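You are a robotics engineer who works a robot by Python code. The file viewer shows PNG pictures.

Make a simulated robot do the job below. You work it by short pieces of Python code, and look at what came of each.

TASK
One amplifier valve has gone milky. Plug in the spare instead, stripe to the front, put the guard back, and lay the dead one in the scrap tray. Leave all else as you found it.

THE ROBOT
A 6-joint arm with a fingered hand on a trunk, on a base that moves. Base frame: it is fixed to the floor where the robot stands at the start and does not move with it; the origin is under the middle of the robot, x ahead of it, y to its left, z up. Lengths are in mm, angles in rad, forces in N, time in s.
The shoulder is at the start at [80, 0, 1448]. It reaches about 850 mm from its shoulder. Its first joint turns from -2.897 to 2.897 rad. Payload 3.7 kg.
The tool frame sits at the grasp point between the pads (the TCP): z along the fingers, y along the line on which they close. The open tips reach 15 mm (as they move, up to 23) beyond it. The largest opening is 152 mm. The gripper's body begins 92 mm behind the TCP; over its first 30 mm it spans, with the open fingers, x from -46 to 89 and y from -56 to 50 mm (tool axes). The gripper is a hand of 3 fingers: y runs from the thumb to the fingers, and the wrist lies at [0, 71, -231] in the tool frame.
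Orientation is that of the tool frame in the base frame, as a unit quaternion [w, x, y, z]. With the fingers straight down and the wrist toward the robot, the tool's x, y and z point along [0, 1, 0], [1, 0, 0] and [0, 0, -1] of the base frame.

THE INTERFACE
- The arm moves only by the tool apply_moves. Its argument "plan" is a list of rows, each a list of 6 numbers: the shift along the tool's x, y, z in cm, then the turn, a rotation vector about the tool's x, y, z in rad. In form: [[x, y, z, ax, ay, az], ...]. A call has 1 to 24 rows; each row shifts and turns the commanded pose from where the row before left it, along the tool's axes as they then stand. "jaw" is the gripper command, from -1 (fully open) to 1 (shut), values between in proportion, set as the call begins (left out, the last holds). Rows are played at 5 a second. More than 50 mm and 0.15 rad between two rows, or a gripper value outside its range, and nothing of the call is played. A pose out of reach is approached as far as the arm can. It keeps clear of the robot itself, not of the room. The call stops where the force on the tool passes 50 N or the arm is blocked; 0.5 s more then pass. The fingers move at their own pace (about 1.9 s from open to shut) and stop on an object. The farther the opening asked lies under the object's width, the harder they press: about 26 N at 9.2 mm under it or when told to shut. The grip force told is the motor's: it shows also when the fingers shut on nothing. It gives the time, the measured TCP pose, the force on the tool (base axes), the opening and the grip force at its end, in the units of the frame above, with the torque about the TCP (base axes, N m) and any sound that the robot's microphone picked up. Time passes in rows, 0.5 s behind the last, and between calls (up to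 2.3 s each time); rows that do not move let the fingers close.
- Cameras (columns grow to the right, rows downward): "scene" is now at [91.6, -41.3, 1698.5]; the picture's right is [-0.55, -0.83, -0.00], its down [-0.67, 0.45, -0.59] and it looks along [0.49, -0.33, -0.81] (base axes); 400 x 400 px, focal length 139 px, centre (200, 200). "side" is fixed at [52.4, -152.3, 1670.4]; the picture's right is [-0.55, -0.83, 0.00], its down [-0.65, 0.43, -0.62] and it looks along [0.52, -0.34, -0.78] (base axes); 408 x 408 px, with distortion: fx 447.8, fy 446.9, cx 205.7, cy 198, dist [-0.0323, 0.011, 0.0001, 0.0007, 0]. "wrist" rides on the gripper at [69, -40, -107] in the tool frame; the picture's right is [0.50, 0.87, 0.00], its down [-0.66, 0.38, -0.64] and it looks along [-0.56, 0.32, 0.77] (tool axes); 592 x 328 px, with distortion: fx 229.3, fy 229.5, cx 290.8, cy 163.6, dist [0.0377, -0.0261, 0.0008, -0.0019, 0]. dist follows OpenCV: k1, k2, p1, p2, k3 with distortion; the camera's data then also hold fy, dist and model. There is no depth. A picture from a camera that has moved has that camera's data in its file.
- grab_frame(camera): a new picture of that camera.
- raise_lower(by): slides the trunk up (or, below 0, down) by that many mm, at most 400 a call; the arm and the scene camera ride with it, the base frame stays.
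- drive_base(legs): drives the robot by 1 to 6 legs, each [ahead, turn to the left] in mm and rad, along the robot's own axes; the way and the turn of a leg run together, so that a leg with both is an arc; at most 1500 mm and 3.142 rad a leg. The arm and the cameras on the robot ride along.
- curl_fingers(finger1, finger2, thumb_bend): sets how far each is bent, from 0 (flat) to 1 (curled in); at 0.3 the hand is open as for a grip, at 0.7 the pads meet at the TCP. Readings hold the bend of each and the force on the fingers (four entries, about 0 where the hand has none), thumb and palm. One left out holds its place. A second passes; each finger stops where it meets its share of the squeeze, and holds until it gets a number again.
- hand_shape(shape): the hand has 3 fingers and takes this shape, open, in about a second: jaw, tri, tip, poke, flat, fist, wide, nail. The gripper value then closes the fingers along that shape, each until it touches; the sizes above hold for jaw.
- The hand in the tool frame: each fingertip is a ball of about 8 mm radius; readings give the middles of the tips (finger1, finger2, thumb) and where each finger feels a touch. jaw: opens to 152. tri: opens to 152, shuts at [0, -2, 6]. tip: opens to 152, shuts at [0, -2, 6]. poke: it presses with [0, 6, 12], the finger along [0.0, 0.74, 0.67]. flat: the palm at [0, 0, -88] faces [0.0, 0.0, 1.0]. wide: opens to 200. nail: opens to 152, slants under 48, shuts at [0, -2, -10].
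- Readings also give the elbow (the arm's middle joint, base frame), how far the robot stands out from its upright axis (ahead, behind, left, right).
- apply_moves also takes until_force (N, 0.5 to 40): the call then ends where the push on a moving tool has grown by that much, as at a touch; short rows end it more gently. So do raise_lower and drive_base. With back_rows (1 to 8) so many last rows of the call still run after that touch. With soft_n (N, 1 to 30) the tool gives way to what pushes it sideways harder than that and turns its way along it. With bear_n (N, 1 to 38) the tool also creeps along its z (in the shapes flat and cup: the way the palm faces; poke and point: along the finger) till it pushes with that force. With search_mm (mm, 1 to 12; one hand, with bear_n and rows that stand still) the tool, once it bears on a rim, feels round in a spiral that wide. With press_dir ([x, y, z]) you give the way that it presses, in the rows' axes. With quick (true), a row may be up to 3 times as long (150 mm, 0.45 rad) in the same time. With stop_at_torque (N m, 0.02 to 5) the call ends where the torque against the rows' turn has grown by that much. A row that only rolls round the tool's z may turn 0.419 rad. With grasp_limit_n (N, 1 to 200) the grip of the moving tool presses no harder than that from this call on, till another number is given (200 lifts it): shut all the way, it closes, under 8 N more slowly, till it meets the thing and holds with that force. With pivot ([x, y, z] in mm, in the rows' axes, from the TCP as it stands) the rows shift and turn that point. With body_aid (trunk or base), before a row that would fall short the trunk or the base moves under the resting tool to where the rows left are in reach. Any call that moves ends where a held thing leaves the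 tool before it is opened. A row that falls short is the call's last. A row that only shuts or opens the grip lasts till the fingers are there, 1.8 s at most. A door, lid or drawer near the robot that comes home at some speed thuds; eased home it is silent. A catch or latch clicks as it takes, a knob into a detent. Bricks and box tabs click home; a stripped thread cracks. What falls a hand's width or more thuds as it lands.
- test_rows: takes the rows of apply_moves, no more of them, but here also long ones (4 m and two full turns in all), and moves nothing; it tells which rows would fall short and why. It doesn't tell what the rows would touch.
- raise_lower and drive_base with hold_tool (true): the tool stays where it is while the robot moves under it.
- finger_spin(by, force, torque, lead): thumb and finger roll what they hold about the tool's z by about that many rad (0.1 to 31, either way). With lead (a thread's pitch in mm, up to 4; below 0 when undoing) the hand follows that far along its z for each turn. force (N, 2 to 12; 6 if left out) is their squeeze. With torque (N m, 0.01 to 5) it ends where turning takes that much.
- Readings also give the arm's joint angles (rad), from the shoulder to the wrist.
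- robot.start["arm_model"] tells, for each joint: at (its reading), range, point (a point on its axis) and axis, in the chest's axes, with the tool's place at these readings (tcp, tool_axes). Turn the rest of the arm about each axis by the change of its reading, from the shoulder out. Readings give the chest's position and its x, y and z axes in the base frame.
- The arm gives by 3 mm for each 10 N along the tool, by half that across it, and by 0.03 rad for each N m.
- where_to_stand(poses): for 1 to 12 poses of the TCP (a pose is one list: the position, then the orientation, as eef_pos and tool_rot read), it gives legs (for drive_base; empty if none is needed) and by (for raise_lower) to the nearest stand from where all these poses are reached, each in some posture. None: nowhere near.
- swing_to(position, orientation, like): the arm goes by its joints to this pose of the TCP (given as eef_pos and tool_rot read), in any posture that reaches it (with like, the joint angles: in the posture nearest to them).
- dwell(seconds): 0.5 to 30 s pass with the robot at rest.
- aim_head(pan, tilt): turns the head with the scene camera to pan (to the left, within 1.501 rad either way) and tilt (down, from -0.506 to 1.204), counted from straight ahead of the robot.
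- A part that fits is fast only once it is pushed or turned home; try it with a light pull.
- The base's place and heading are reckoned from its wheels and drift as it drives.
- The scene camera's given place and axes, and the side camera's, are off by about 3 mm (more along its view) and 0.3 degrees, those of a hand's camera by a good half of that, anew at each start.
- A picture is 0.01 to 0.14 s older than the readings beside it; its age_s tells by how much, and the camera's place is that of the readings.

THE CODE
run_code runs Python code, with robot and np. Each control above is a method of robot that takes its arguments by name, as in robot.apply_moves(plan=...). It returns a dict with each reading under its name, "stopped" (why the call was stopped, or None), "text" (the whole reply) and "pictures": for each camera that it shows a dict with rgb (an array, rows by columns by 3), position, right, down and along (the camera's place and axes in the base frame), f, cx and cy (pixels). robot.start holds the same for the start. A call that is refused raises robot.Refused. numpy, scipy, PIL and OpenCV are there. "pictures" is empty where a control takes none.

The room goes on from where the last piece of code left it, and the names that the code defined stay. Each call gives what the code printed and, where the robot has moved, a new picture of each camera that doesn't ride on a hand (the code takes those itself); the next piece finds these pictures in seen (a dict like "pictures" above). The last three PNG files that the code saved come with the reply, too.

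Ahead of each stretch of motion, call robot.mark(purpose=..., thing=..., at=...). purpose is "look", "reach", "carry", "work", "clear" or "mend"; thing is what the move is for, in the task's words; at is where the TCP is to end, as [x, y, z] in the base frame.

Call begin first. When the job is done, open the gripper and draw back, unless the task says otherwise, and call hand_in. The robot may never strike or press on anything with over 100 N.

Request:
begin()

```text
The code runs in /workdir/runs/start0.
time: 0.0
eef_pos: [134.7, -480.5, 1022.3]
tool_rot: [0.0, 0.707, 0.708, 0.0]
contact_force: [-0.1, -0.8, 1.0]
torque: [-0.02, 0.0, -0.01]
width: 152.2
grip_force: 0.0
shape: jaw
bend: [0.3, 0.3, 0.3]
finger forces: [0.1, 0.0, 0.0, 0.1, 0.0, 0.0]
fingertips: [[73.0, 41.7, 5.9], [-72.9, 42.2, 6.1], [0.5, -83.6, 6.1]]
joint angles: [1.318, 0.665, 0.0, 1.239, -0.747, -1.984, -1.602]
elbow: [140.4, -233.1, 1199.4]
trunk travel left (down, up): [-808.0, 32.0]
robot x, y, heading: [0.2, 1.9, 0.001]
stands out: [268.0, 268.0, 304.0, 566.0]
chest position: [0.4, -0.8, 1448.8]
chest axes: [[1.0, 0.0, 0.0], [0.0, 1.0, 0.0002], [0.0, -0.0002, 1.0]]
head pan, tilt: [-0.588, 0.935]
at 0 s; pictures: scene, side
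```

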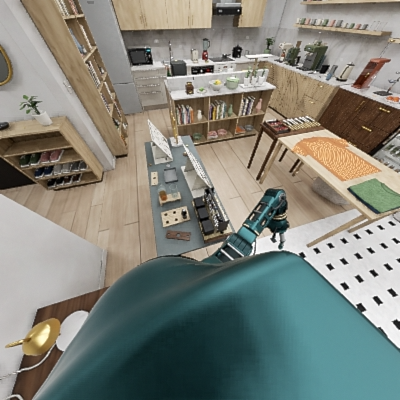

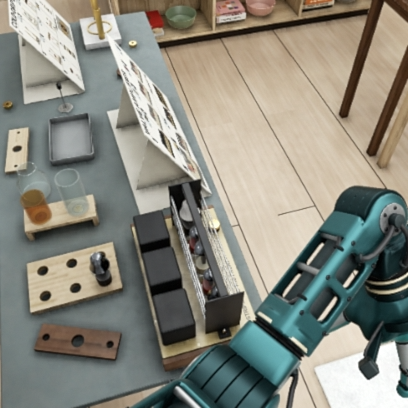

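```python
import numpy as np, cv2
from PIL import Image
np.set_printoptions(precision=3, suppress=True)
print({k:(v if k not in('pictures',) else None) for k,v in robot.start.items()})
for k,p in robot.start['pictures'].items():
    print(k,{a:b for a,b in p.items() if a!='rgb'})
def save(rgb,name,box=None,s=3):
    im=Image.fromarray(rgb)
    if box: im=im.crop(box)
    im=im.resize((int(im.width*s),int(im.height*s)),Image.LANCZOS); im.save(name)
P0=robot.start['pictures']
save(P0['side']['rgb'],'a.png',s=3)
save(P0['scene']['rgb'],'b.png',(120,100,280,260),s=7)
w=robot.grab_frame(camera='wrist')
print(w.keys())
save(w['pictures']['wrist']['rgb'],'c.png',s=2)
print({a:b for a,b in w['pictures']['wrist'].items() if a!='rgb'})
```

```text
{'stopped': None, 'text': 'time: 0.0\neef_pos: [134.7, -480.5, 1022.3]\ntool_rot: [0.0, 0.707, 0.708, 0.0]\ncontact_force: [-0.1, -0.8, 1.0]\ntorque: [-0.02, 0.0, -0.01]\nwidth: 152.2\ngrip_force: 0.0\nshape: jaw\nbend: [0.3, 0.3, 0.3]\nfinger forces: [0.1, 0.0, 0.0, 0.1, 0.0, 0.0]\nfingertips: [[73.0, 41.7, 5.9], [-72.9, 42.2, 6.1], [0.5, -83.6, 6.1]]\njoint angles: [1.318, 0.665, 0.0, 1.239, -0.747, -1.984, -1.602]\nelbow: [140.4, -233.1, 1199.4]\ntrunk travel left (down, up): [-808.0, 32.0]\nrobot x, y, heading: [0.2, 1.9, 0.001]\nstands out: [268.0, 268.0, 304.0, 566.0]\nchest position: [0.4, -0.8, 1448.8]\nchest axes: [[1.0, 0.0, 0.0], [0.0, 1.0, 0.0002], [0.0, -0.0002, 1.0]]\nhead pan, tilt: [-0.588, 0.935]', 'time': 0.0, 'eef_pos': [134.7, -480.5, 1022.3], 'tool_rot': [0.0, 0.707, 0.708, 0.0], 'contact_force': [-0.1, -0.8, 1.0], 'torque': [-0.02, 0.0, -0.01], 'width': 152.2, 'grip_force': 0.0, 'shape': 'jaw', 'bend': [0.3, 0.3, 0.3], 'finger forces': [0.1, 0.0, 0.0, 0.1, 0.0, 0.0], 'fingertips': [[73.0, 41.7, 5.9], [-72.9, 42.2,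 6.1], [0.5, -83.6, 6.1]], 'joint angles': [1.318, 0.665, 0.0, 1.239, -0.747, -1.984, -1.602], 'elbow': [140.4, -233.1, 1199.4], 'trunk travel left (down, up)': [-808.0, 32.0], 'robot x, y, heading': [0.2, 1.9, 0.001], 'stands out': [268.0, 268.0, 304.0, 566.0], 'chest position': [0.4, -0.8, 1448.8], 'chest axes': [[1.0, 0.0, 0.0], [0.0, 1.0, 0.0002], [0.0, -0.0002, 1.0]], 'head pan, tilt': [-0.588, 0.935], 'pictures': None, 'arm_model': {'at': [1.31703, 0.66497, 0.0, 1.23866, -0.74735, -1.98496, -1.60169], 'range': [[-2.86234, 2.86234], [-1.15192, 2.16421], [0.0, 0.0], [0.03491, 2.56563], [-2.86234, 2.86234], [-2.00713, 0.95993], [-3.00197, 3.00197]], 'point': [[80.0, 0.3, 98.3], [80.0, 0.2, 0.1], [95.9, -60.9, -80.5], [139.8, -230.3, -246.9], [162.6, -318.0, -252.6], [204.8, -480.8, -194.4], [159.8, -480.9, -248.1]], 'axis': [[0.0, -0.0002, -1.0], [-0.968, -0.2511, 0.0001], [0.0, 0.0, 0.0], [-0.968, -0.2511, 0.0001], [0.2373, -0.9148, 0.3269], [-0.7658, 0.0309, 0.6424], [-0.6427, -0.0005, -0.7661]], 'slides': [False, False, False, False, False, False, False], 'tcp': [134.1, -480.9, -425.0], 'tool_axes': [[-0.0003, 1.0, -0.0004], [1.0, 0.0003, 0.0002], [0.0002, -0.0004, -1.0]]}}
scene {'position': array([  91.6,  -41.3, 1698.5]), 'right': array([-0.554, -0.832, -0.   ]), 'down': array([-0.67 ,  0.446, -0.593]), 'along': array([ 0.493, -0.328, -0.805]), 'f': 139.4, 'cx': 200.0, 'cy': 200.0, 'age_s': 0.107}
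wrist {'position': array([  94.3, -413.6, 1130.7]), 'right': array([0.867, 0.499, 0.001]), 'down': array([ 0.382, -0.664,  0.643]), 'along': array([ 0.322, -0.557, -0.766]), 'f': 229.3, 'cx': 290.8, 'cy': 163.6, 'fy': 229.5, 'dist': array([ 0.038, -0.026,  0.001, -0.002,  0.   ]), 'model': 'radial', 'age_s': 0.099}
side {'position': array([  52.4, -152.3, 1670.4]), 'right': array([-0.551, -0.834,  0.   ]), 'down': array([-0.652,  0.431, -0.624]), 'along': array([ 0.52 , -0.344, -0.782]), 'f': 447.8, 'cx': 205.7, 'cy': 198.0, 'fy': 446.9, 'dist': array([-0.032,  0.011,  0.   ,  0.001,  0.   ]), 'model': 'radial', 'age_s': 0.102}
dict_keys(['stopped', 'text', 'taken', 'pictures'])
{'position': array([  94.3, -413.6, 1130.7]), 'right': array([0.867, 0.499, 0.001]), 'down': array([ 0.382, -0.664,  0.643]), 'along': array([ 0.322, -0.557, -0.766]), 'f': 229.3, 'cx': 290.8, 'cy': 163.6, 'fy': 229.5, 'dist': array([ 0.038, -0.026,  0.001, -0.002,  0.   ]), 'model': 'radial', 'age_s': 0.099}
at 0 s; pictures: a.png, b.png, c.png
```

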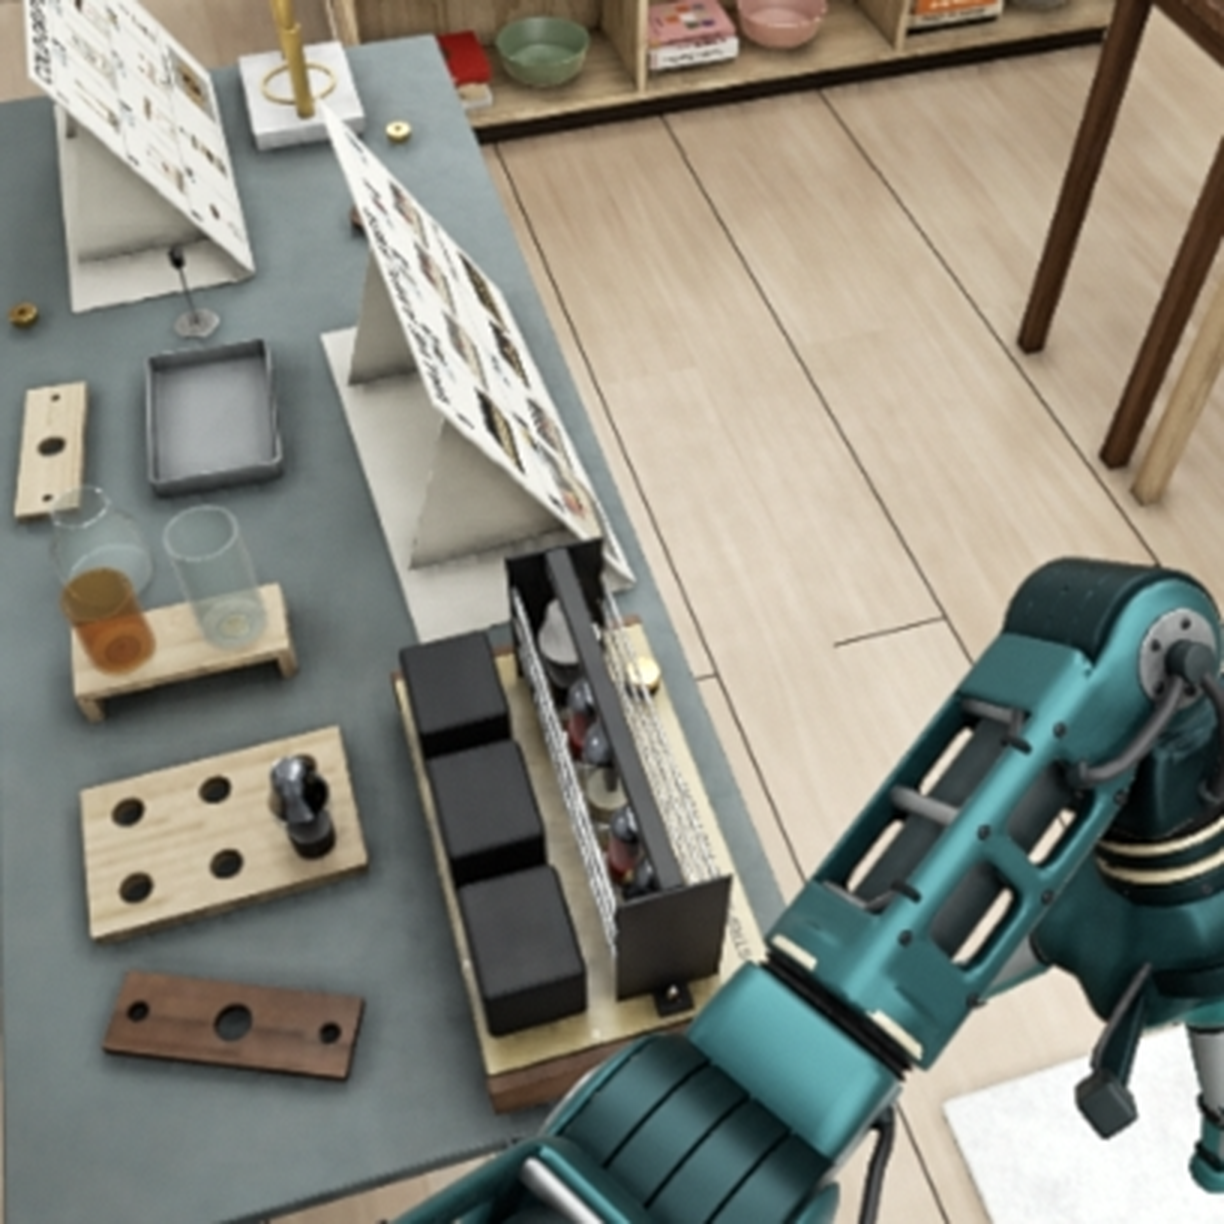

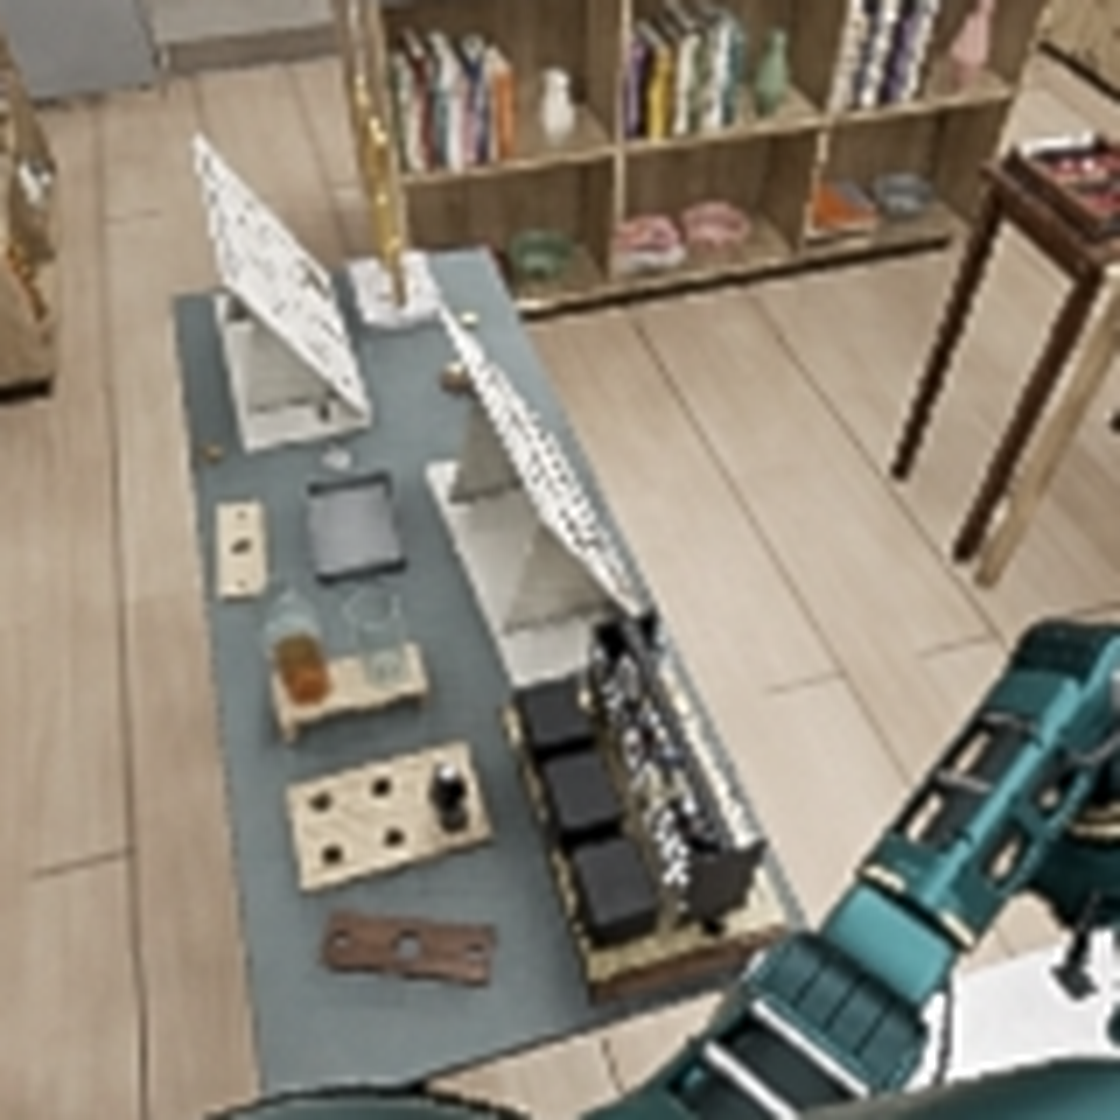

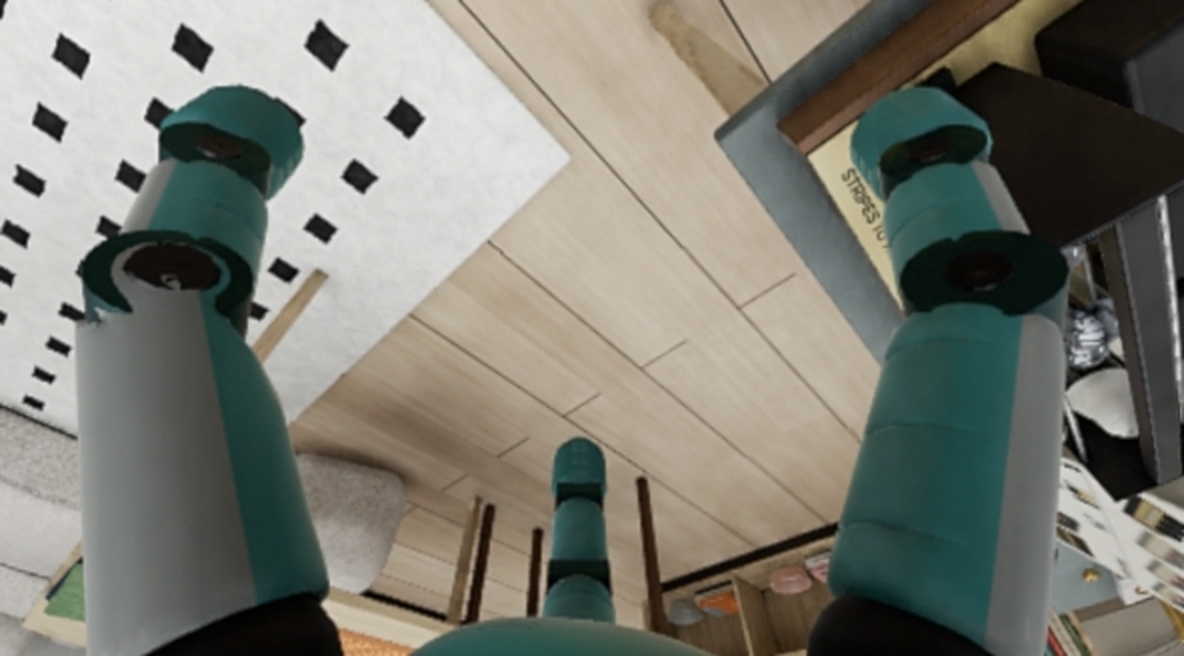

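```python
from scipy.spatial.transform import Rotation as Rot
def camK(p):
    K=np.array([[p['f'],0,p['cx']],[0,p.get('fy',p['f']),p['cy']],[0,0,1.]])
    d=np.array(p.get('dist',np.zeros(5)),float)
    R=np.array([p['right'],p['down'],p['along']],float)
    return K,d,R,np.array(p['position'],float)
def ray(p,uv):
    K,d,R,c=camK(p)
    n=cv2.undistortPointsIter(np.array([[uv]],float),K,d,None,None,(3,100,1e-9))[0,0]
    v=R.T@np.array([n[0],n[1],1]); return c,v/np.linalg.norm(v)
def onz(p,uv,z):
    c,v=ray(p,uv); return c+v*(z-c[2])/v[2]
def proj(p,X):
    K,d,R,c=camK(p)
    X=np.atleast_2d(np.array(X,float)); Y=(X-c)@R.T
    return cv2.projectPoints(Y,np.zeros(3),np.zeros(3),K,d)[0][:,0]
def tri(obs):
    A=np.zeros((3,3));b=np.zeros(3)
    for p,uv in obs:
        c,v=ray(p,uv);M=np.eye(3)-np.outer(v,v);A+=M;b+=M@c
    X=np.linalg.solve(A,b)
    return X,[np.round(proj(p,X)[0]-uv,1) for p,uv in obs]
def zoom(p,name,box,s,pts=None,grid=10,gamma=1.0):
    rgb=p['rgb']
    if gamma!=1: rgb=(255*(rgb/255.)**gamma).astype(np.uint8)
    im=Image.fromarray(rgb).crop(box); im=im.resize((int(im.width*s),int(im.height*s)),Image.BICUBIC)
    a=np.array(im).copy()
    if grid:
        for u in range(-(-box[0]//grid)*grid,box[2],grid):
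            x=int((u-box[0]+.5)*s); cv2.line(a,(x,0),(x,8),(255,255,0),1); cv2.putText(a,str(u),(x-12,20),0,0.4,(255,0,0),1)
        for v in range(-(-box[1]//grid)*grid,box[3],grid):
            y=int((v-box[1]+.5)*s); cv2.line(a,(0,y),(8,y),(255,255,0),1); cv2.putText(a,str(v),(10,y+4),0,0.4,(255,0,0),1)
    if pts is not None:
        for u,v in pts:
            cv2.circle(a,(int((u-box[0]+.5)*s),int((v-box[1]+.5)*s)),2,(0,255,0),-1)
    Image.fromarray(a).save(name)
S0=P0['side'];C0=P0['scene'];W0=w['pictures']['wrist']
zoom(S0,'a.png',(120,165,270,385),6,gamma=0.75)
zoom(S0,'b.png',(15,225,135,325),9,gamma=0.75)
zoom(W0,'c.png',(340,0,592,328),4,gamma=0.75)
```

```text
at 0 s; pictures: a.png, b.png, c.png
```

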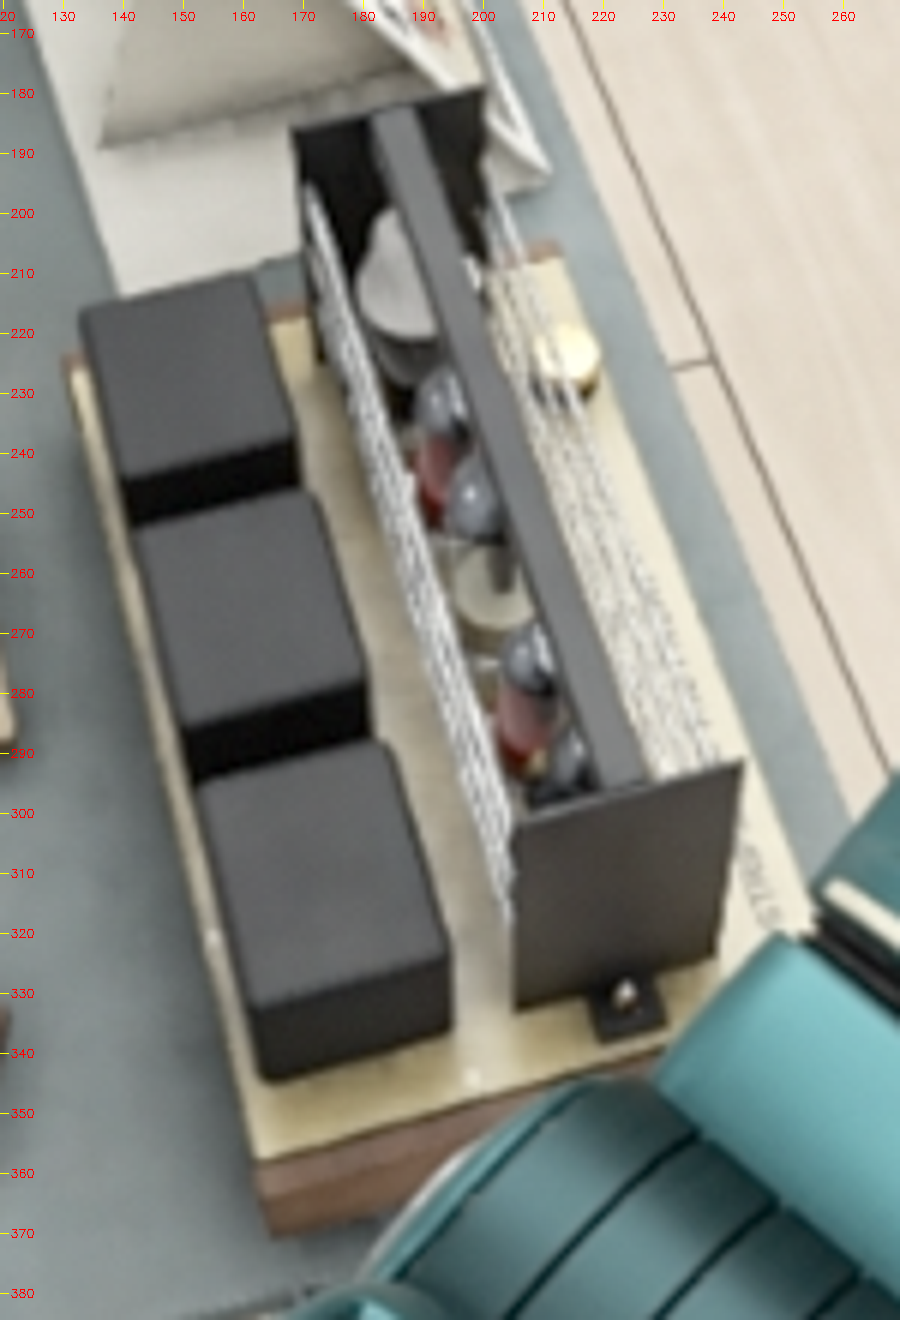

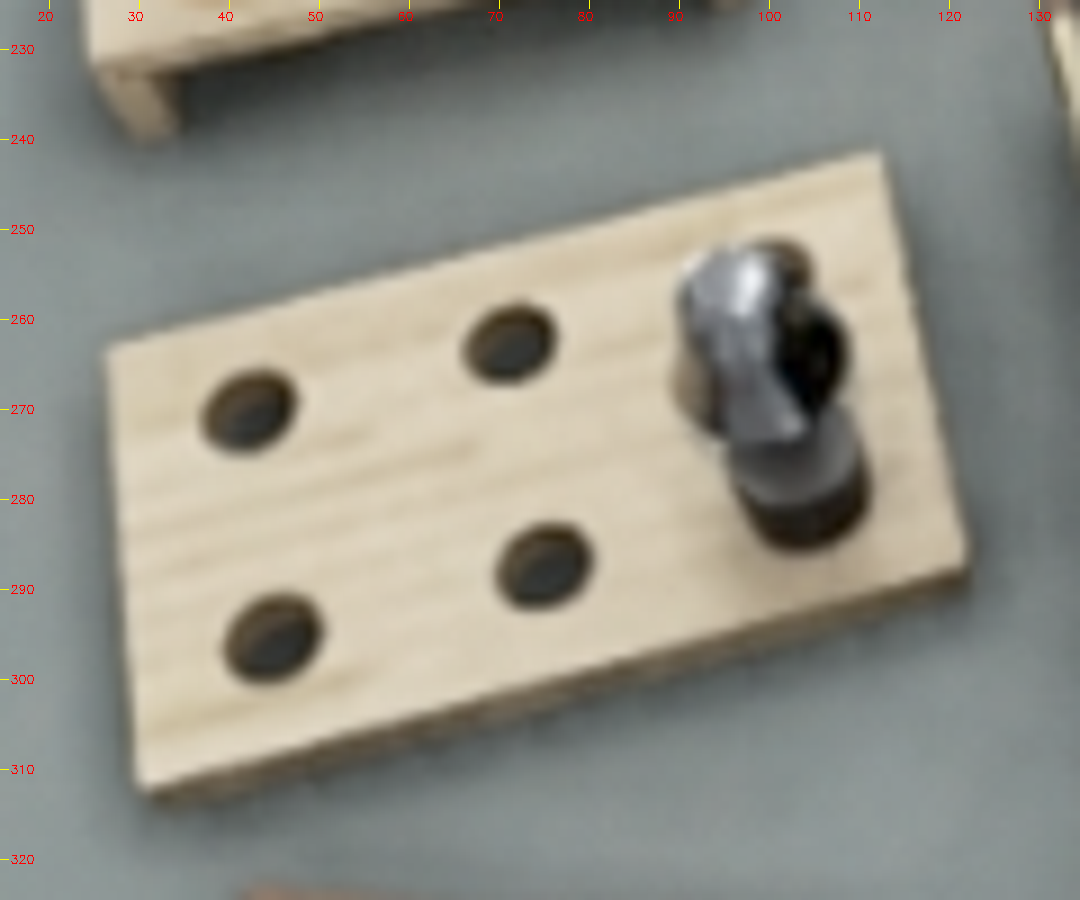

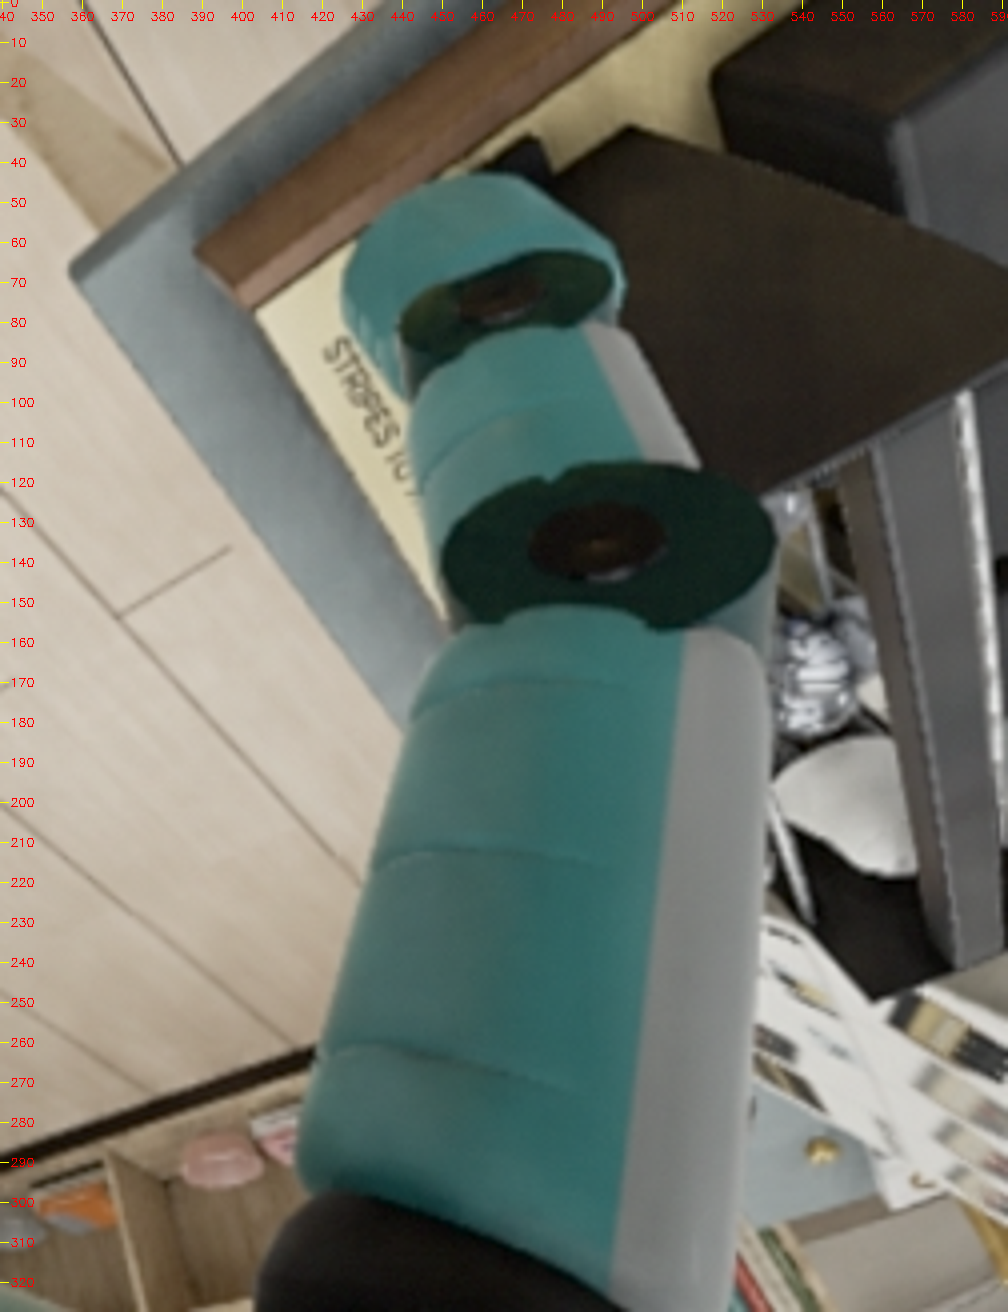

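```python
for n,a,b in [('far plate top R',(199.8,178.5),(558,249.5)),('near plate bot L',(205.3,332.5),(497,31)),('bar far R',(188.3,182),(577.5,242)),('bar near R',(227,294.5),(558.5,111)),('bar near L',(219.5,296),(579,98)),('tab',(218.5,337.5),(472,33)),('trafo top R',(194,323),(562,31)),('trafo bot R',(194.5,335.5),(517,19)),('brass nut',(133,43.5),(544.5,287))]:
    print(n,*tri([(S0,a),(W0,b)]))
```

```text
far plate top R [ 576.066 -484.054  960.553] [array([ 0.3, -0.3]), array([ 0.3, -0.5])]
near plate bot L [ 336.694 -338.939  818.396] [array([-0.1,  0.3]), array([0. , 0.6])]
bar far R [ 581.048 -459.111  961.046] [array([ 0.5, -0.5]), array([ 0.5, -0.9])]
bar near R [ 326.922 -378.52   960.016] [array([ 0.3, -0.7]), array([ 0.4, -1.5])]
bar near L [ 330.487 -364.329  960.772] [array([-0.1,  0.2]), array([-0.1,  0.5])]
tab [ 314.808 -355.467  815.352] [array([-0.1,  0.4]), array([0. , 0.7])]
trafo top R [ 342.251 -317.862  883.057] [array([ 0. , -0.1]), array([-0., -0.])]
trafo bot R [ 343.686 -318.398  819.217] [array([ 0. , -0.2]), array([-0. , -0.2])]
brass nut [1386.944 -722.464  769.922] [array([ 0.2, -0.1]), array([ 0.1, -0.1])]
at 0 s; pictures: none, as the robot has not moved
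```

```python
def rect(p,z,xr,yr,s,name,grid=50,gamma=1.0,O=np.zeros(2),th=0.0):
    # picture: up = +x, left = +y (in frame O, th)
    xs=np.arange(xr[1],xr[0],-1/s); ys=np.arange(yr[1],yr[0],-1/s)
    X,Y=np.meshgrid(xs,ys,indexing='ij')
    Xw=O[0]+np.cos(th)*X-np.sin(th)*Y; Yw=O[1]+np.sin(th)*X+np.cos(th)*Y
    uv=proj(p,np.c_[Xw.ravel(),Yw.ravel(),np.full(X.size,z)]).reshape(*X.shape,2).astype(np.float32)
    rgb=p['rgb']
    if gamma!=1: rgb=(255*(rgb/255.)**gamma).astype(np.uint8)
    a=cv2.remap(rgb,uv[...,0],uv[...,1],cv2.INTER_CUBIC)
    if grid:
      for x in range(-(-int(xr[0])//grid)*grid,int(xr[1]),grid):
        r=int((xr[1]-x)*s); cv2.line(a,(0,r),(12,r),(255,255,0),1); cv2.putText(a,str(x),(14,r+4),0,0.4,(255,0,0),1)
        for y in range(-(-int(yr[0])//grid)*grid,int(yr[1]),grid):
            cv2.circle(a,(int((yr[1]-y)*s),r),1,(0,255,0),-1)
      for y in range(-(-int(yr[0])//grid)*grid,int(yr[1]),grid):
        c=int((yr[1]-y)*s); cv2.line(a,(c,0),(c,12),(255,255,0),1); cv2.putText(a,str(y),(c-14,24),0,0.4,(255,0,0),1)
    if name: Image.fromarray(a).save(name)
    return a
print(tri([(S0,(243,291.5)),(W0,(529,124))]))
for n,a,b in [('table corner',None,(357,67)),('amp bot corner',None,(388,62))]:
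    print(n,onz(W0,b,765))
_=rect(S0,765,(200,1300),(-750,150),1.0,'a.png')
_=rect(C0,765,(100,1700),(-900,300),0.7,'b.png',grid=100)
```

```text
(array([ 312.759, -400.682,  965.61 ]), [array([-0.3,  0.6]), array([-0.5,  1.6])])
table corner [ 239.494 -461.661  765.   ]
amp bot corner [ 275.309 -432.902  765.   ]
at 0 s; pictures: a.png, b.png
```

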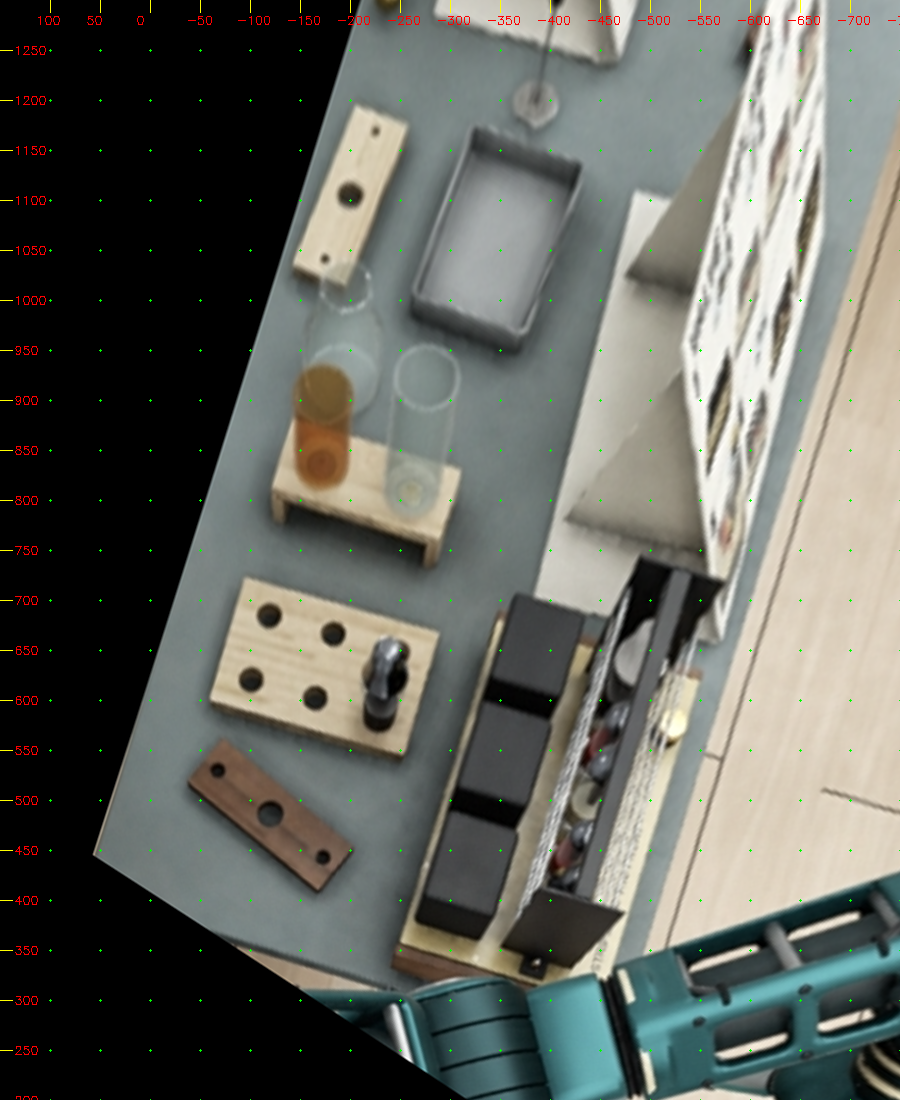

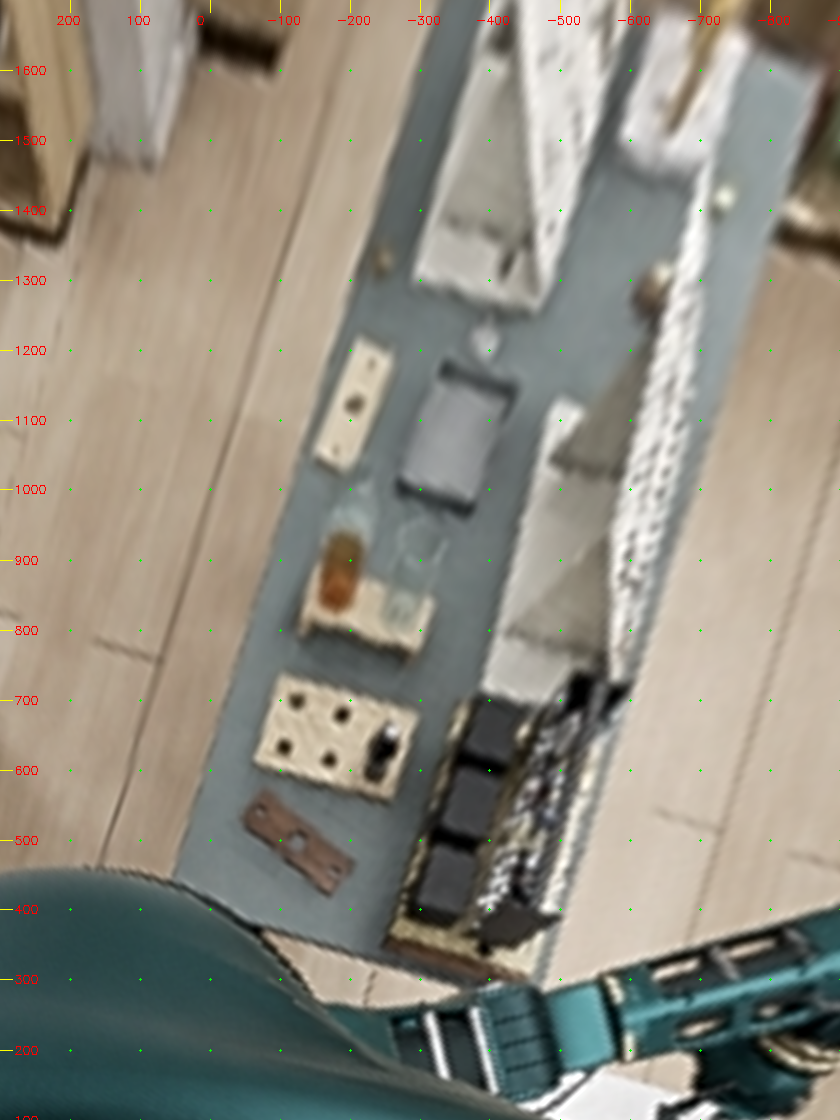

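```python
TH=np.radians(-17.6)
eS=np.array([np.cos(TH),np.sin(TH),0]); eL=np.array([-np.sin(TH),np.cos(TH),0]); eZ=np.array([0,0,1.])
def SL(X): X=np.array(X,float); return np.array([X@eS,X@eL,X[2]])
def XY(s,l,z): return s*eS+l*eL+z*eZ
# table height from the right edge, seen by both cameras
for z in (745,755,765,775):
    print(z,'side',SL(onz(S0,(213.5,166),z)),SL(onz(S0,(261,299),z)),'wrist',SL(onz(W0,(357.5,67.5),z)),SL(onz(W0,(442,182),z)))
_=rect(S0,760,(330,1250),(-420,220),1.3,'a.png',th=TH)
_=rect(S0,817,(330,800),(-400,-80),2.6,'b.png',th=TH,gamma=.75)
_=rect(C0,0,(-500,2600),(-1400,1600),0.33,'c.png',th=TH,grid=200)
```

```text
745 side [ 911.211 -383.444  745.   ] [ 493.178 -370.976  745.   ] wrist [ 377.458 -367.561  745.   ] [ 733.983 -361.47   745.   ]
755 side [ 902.402 -380.698  755.   ] [ 488.886 -368.365  755.   ] wrist [ 373.244 -367.513  755.   ] [ 720.526 -361.58   755.   ]
765 side [ 893.592 -377.952  765.   ] [ 484.594 -365.753  765.   ] wrist [ 369.031 -367.466  765.   ] [ 707.069 -361.69   765.   ]
775 side [ 884.783 -375.206  775.   ] [ 480.302 -363.142  775.   ] wrist [ 364.817 -367.418  775.   ] [ 693.612 -361.801  775.   ]
at 0 s; pictures: a.png, b.png, c.png
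```

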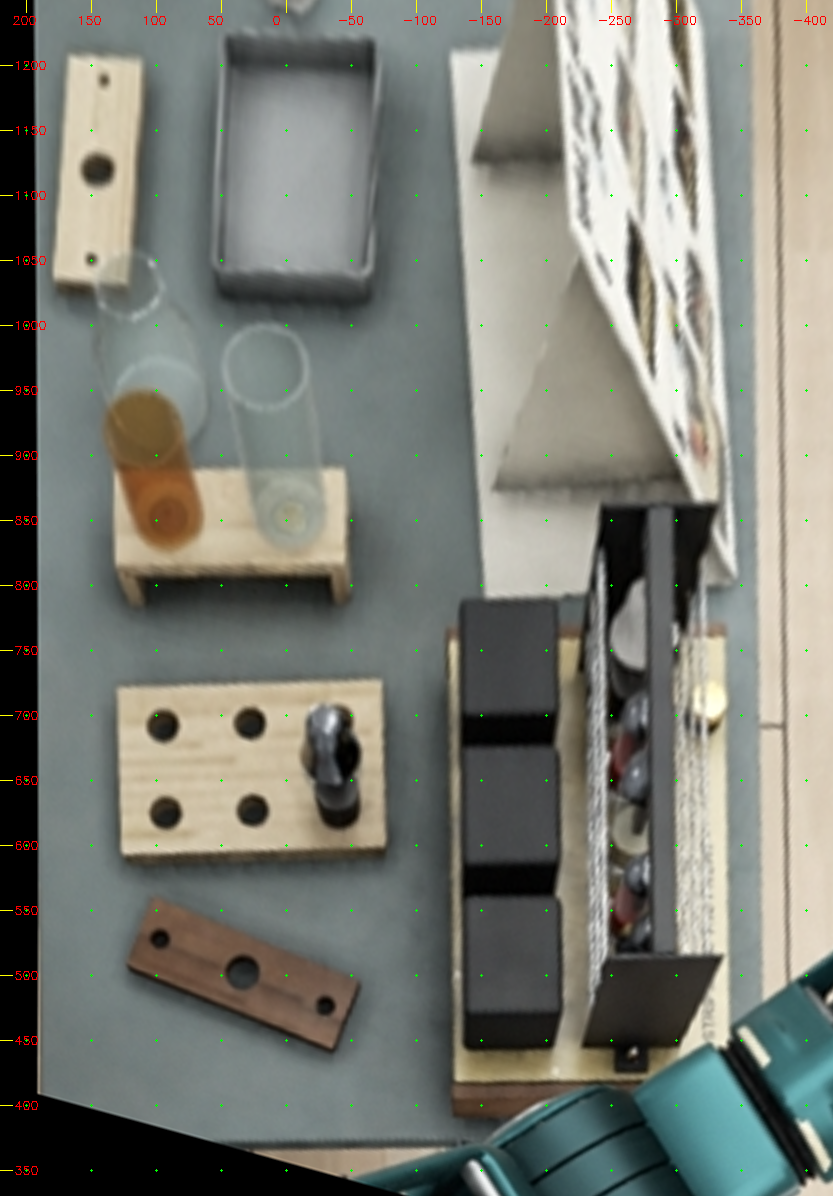

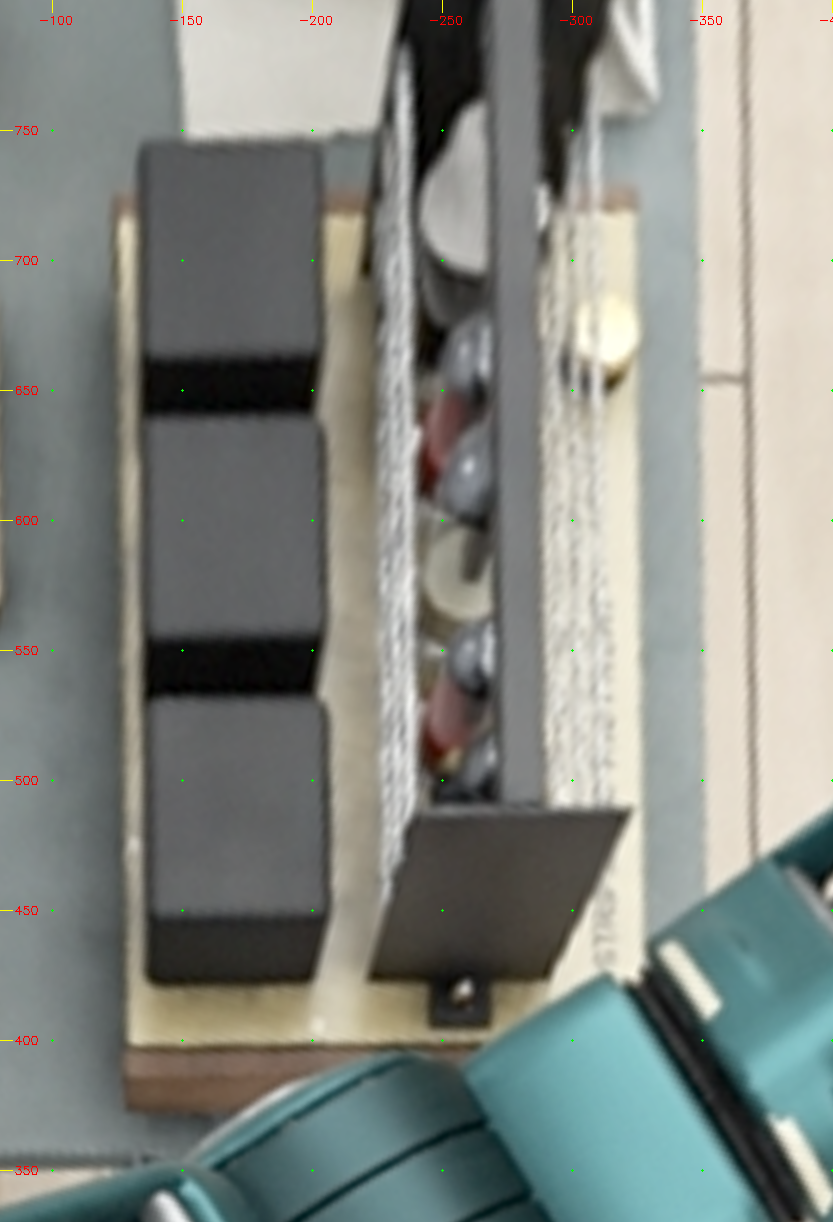

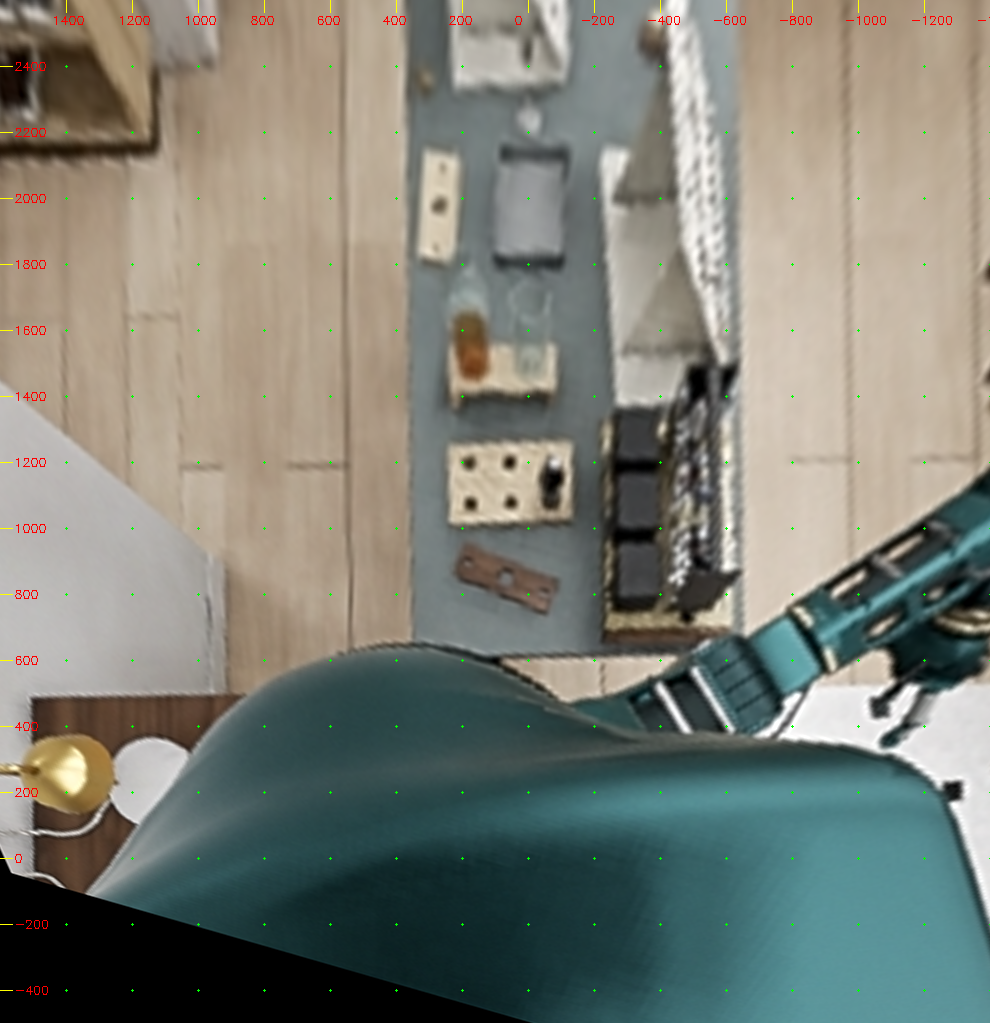

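```python
from scipy.optimize import least_squares
AM=robot.start['arm_model']
AT=np.array(AM['at']);PT=np.array(AM['point']);AX=np.array(AM['axis']);RG=np.array(AM['range'])
T0=np.array(AM['tcp']);R0=np.array(AM['tool_axes']).T
def fk(q):
    R=np.eye(3);t=np.zeros(3);pts=[]
    for i in range(7):
        pts.append(R@PT[i]+t)
        if i==2: continue
        Ri=Rot.from_rotvec(AX[i]/np.linalg.norm(AX[i])*(q[i]-AT[i])).as_matrix()
        t=t+R@(PT[i]-Ri@PT[i]);R=R@Ri
    return R@T0+t,R@R0,np.array(pts)
IDX=[0,1,3,4,5,6]
def ik(p,R,q0,chest=np.array([0.4,-0.8,1448.8]),hd=0.0):
    Rc=Rot.from_euler('z',hd).as_matrix()
    pl=Rc.T@(p-chest);Rl=Rc.T@R
    def f(x):
        q=np.zeros(7);q[IDX]=x;a,b,_=fk(q)
        return np.r_[a-pl,300*Rot.from_matrix(b@Rl.T).as_rotvec()]
    r=least_squares(f,np.clip(np.array(q0)[IDX],RG[IDX,0]+1e-4,RG[IDX,1]-1e-4),bounds=(RG[IDX,0],RG[IDX,1]))
    q=np.zeros(7);q[IDX]=r.x
    return q,np.linalg.norm(r.fun),fk(q)[2]@Rc.T+chest
def Rdown(yaw_deg):
    # tool y points along this angle, counted from +s toward +l
    a=TH+np.radians(yaw_deg);y=np.array([np.cos(a),np.sin(a),0]);z=np.array([0,0,-1.])
    return np.c_[np.cross(y,z),y,z]
def q2R(q): return Rot.from_quat([q[1],q[2],q[3],q[0]]).as_matrix()
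def R2q(R): x=Rot.from_matrix(R).as_quat(); return [float(x[3]),float(x[0]),float(x[1]),float(x[2])]
def yawof(R): return (np.degrees(np.arctan2(R[1,1],R[0,1])-TH))%360
LAST=robot.start
def pose(r=None):
    r=r or LAST; return np.array(r['eef_pos'],float),q2R(r['tool_rot'])
def chain(seq,zc):
    q=np.array(LAST['joint angles'])
    for n,(s,l,z,yw) in seq:
        q,e,pts=ik(XY(s,l,z),Rdown(yw),q,np.array([0.4,-0.8,zc]))
        print(f'{n:10s}',q.round(2),round(e,1),'elbow',SL(pts[3]).round())
print(SL(pose()[0]),yawof(pose()[1]))
seq=[('mid',(420,-340,1040,55)),('overG',(559,-255,1030,90)),('G',(559,-255,958,90)),('Gup',(559,-255,1100,90)),('Gmid',(490,-100,1100,135)),('Gpk up',(450,35,1000,180)),('Gpk',(450,35,905,180)),
('V up',(655,-257,1020,180)),('V',(655,-257,890,180)),('rack',(695,95,850,180)),('sp180',(620,-38,850,180)),('sp120',(620,-38,850,120)),('sp60',(620,-38,850,60)),('sp180',(620,-38,850,180)),('sp240',(620,-38,850,240)),('sp300',(620,-38,850,300))]
for zc in (1448,1300,1230):
    print(zc);chain(seq,zc)
```

```text
[ 273.684 -417.279 1022.3  ] 17.680983420458517
1448
mid        [ 0.98  0.66  0.    1.32 -0.73 -1.84 -1.88] 0.0 elbow [ 262. -124. 1199.]
overG      [ 0.71  0.77  0.    1.06 -0.63 -1.52 -2.05] 0.0 elbow [ 318.  -80. 1228.]
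G          [ 0.71  0.78  0.    0.77 -0.66 -1.3  -1.88] 0.0 elbow [ 319.  -81. 1229.]
Gup        [ 0.71  0.83  0.    1.21 -0.64 -1.69 -2.17] 0.0 elbow [ 330.  -85. 1244.]
Gmid       [ 0.51  0.43  0.    2.01 -0.37 -1.81 -2.77] 0.0 elbow [ 248.  -11. 1153.]
Gpk up     [ 0.2   0.09  0.    2.07 -0.11 -1.46 -3.  ] 24.7 elbow [ 141.   31. 1111.]
Gpk        [ 0.22  0.01  0.    1.79 -0.11 -1.11 -3.  ] 16.5 elbow [ 116.   27. 1107.]
V up       [ 0.62  1.17  0.    0.03 -0.33 -0.46 -3.  ] 119.4 elbow [ 389.  -78. 1348.]
V          [ 0.65  0.97  0.    0.03 -0.39 -0.18 -3.  ] 110.0 elbow [ 360.  -77. 1283.]
rack       [ 0.18  0.86  0.    0.23 -0.23 -0.34 -2.82] 50.4 elbow [ 356.   60. 1252.]
sp180      [ 0.38  0.89  0.    0.03 -0.19 -0.22 -3.  ] 28.5 elbow [ 364.    4. 1261.]
sp120      [ 0.31  0.84  0.    0.23 -0.83 -0.84 -1.59] 17.0 elbow [ 353.   23. 1245.]
sp60       [ 0.31  0.88  0.    0.23 -0.59 -1.41 -0.86] 63.6 elbow [ 363.   22. 1259.]
sp180      [ 0.38  0.89  0.    0.03 -0.19 -0.22 -3.  ] 28.5 elbow [ 364.    4. 1261.]
sp240      [ 0.54  0.86  0.    0.2  -2.31  0.96 -1.74] 27.0 elbow [ 351.  -41. 1252.]
sp300      [ 0.41  0.86  0.    0.03 -2.61  0.96 -2.46] 136.2 elbow [ 356.   -6. 1251.]
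1300
mid        [ 0.98  0.88  0.    1.41 -0.83 -2.01 -2.14] 32.9 elbow [ 298. -155. 1108.]
overG      [ 0.71  0.94  0.    1.29 -0.66 -1.84 -2.29] 0.0 elbow [ 349.  -94. 1128.]
G          [ 0.71  0.84  0.    1.22 -0.64 -1.7  -2.18] 0.0 elbow [ 331.  -86. 1098.]
Gup        [ 0.71  1.07  0.    1.29 -0.69 -1.95 -2.38] 0.0 elbow [ 368. -102. 1168.]
Gmid       [ 0.49  0.72  0.    2.02 -0.46 -2.01 -2.91] 50.9 elbow [ 324.  -21. 1067.]
Gpk up     [ 0.26  0.39  0.    2.33 -0.01 -2.01 -3.  ] 38.4 elbow [240.  31. 998.]
Gpk        [ 0.2   0.17  0.    2.19 -0.11 -1.66 -3.  ] 30.2 elbow [169.  33. 970.]
V up       [ 0.61  1.44  0.    0.03 -0.26 -0.79 -3.  ] 141.4 elbow [ 404.  -79. 1290.]
V          [ 0.62  1.21  0.    0.03 -0.32 -0.51 -3.  ] 122.2 elbow [ 392.  -78. 1211.]
rack       [ 0.18  1.18  0.    0.03 -0.16 -0.54 -2.9 ] 8.6 elbow [ 403.   66. 1203.]
sp180      [ 0.36  1.15  0.    0.03 -0.17 -0.6  -3.  ] 79.7 elbow [ 402.    8. 1192.]
sp120      [ 0.3   1.16  0.    0.03 -0.73 -1.03 -1.76] 41.6 elbow [ 404.   25. 1197.]
sp60       [ 0.31  1.1   0.    0.23 -0.6  -1.69 -1.01] 9.1 elbow [ 397.   23. 1178.]
sp180      [ 0.36  1.15  0.    0.03 -0.17 -0.6  -3.  ] 79.7 elbow [ 402.    8. 1192.]
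sp240      [ 0.49  1.12  0.    0.03 -2.42  0.96 -1.54] 61.5 elbow [ 395.  -34. 1184.]
sp300      [ 0.37  1.    0.    0.03 -2.65  0.96 -2.29] 194.4 elbow [ 382.    5. 1144.]
1230
mid        [ 0.98  1.04  0.    1.29 -0.87 -2.01 -2.22] 60.2 elbow [ 321. -172. 1089.]
overG      [ 0.71  1.07  0.    1.29 -0.69 -1.95 -2.38] 0.0 elbow [ 368. -102. 1098.]
G          [ 0.71  0.94  0.    1.29 -0.66 -1.84 -2.29] 0.0 elbow [ 349.  -94. 1057.]
Gup        [ 0.71  1.24  0.    1.21 -0.71 -2.01 -2.44] 3.8 elbow [ 383. -108. 1151.]
Gmid       [ 0.46  0.89  0.    1.91 -0.55 -2.01 -2.97] 86.8 elbow [ 361.  -19. 1042.]
Gpk up     [ 0.29  0.48  0.    2.33  0.04 -2.01 -3.  ] 70.4 elbow [265.  27. 943.]
Gpk        [ 0.24  0.34  0.    2.3  -0.04 -1.95 -3.  ] 36.8 elbow [223.  33. 920.]
V up       [ 0.71  1.12  0.    1.14  0.08 -1.53 -3.  ] 159.2 elbow [ 374. -102. 1113.]
V          [ 0.61  1.33  0.    0.03 -0.29 -0.67 -3.  ] 133.2 elbow [ 401.  -79. 1183.]
rack       [ 0.18  1.3   0.    0.03 -0.13 -0.7  -2.94] 26.6 elbow [ 412.   68. 1173.]
sp180      [ 0.35  1.28  0.    0.03 -0.16 -0.78 -3.  ] 98.8 elbow [ 414.    9. 1166.]
sp120      [ 0.3   1.29  0.    0.03 -0.68 -1.16 -1.87] 59.8 elbow [ 414.   25. 1168.]
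sp60       [ 0.31  1.3   0.    0.03 -0.6  -1.72 -1.02] 5.2 elbow [ 415.   24. 1174.]
sp180      [ 0.35  1.28  0.    0.03 -0.16 -0.78 -3.  ] 98.8 elbow [ 414.    9. 1166.]
sp240      [ 0.15  0.99  0.    0.03 -0.8  -0.21 -3.  ] 291.5 elbow [ 378.   73. 1073.]
sp300      [ 0.35  1.08  0.    0.03 -2.67  0.96 -2.21] 231.9 elbow [ 393.   11. 1098.]
at 0 s; pictures: none, as the robot has not moved
```

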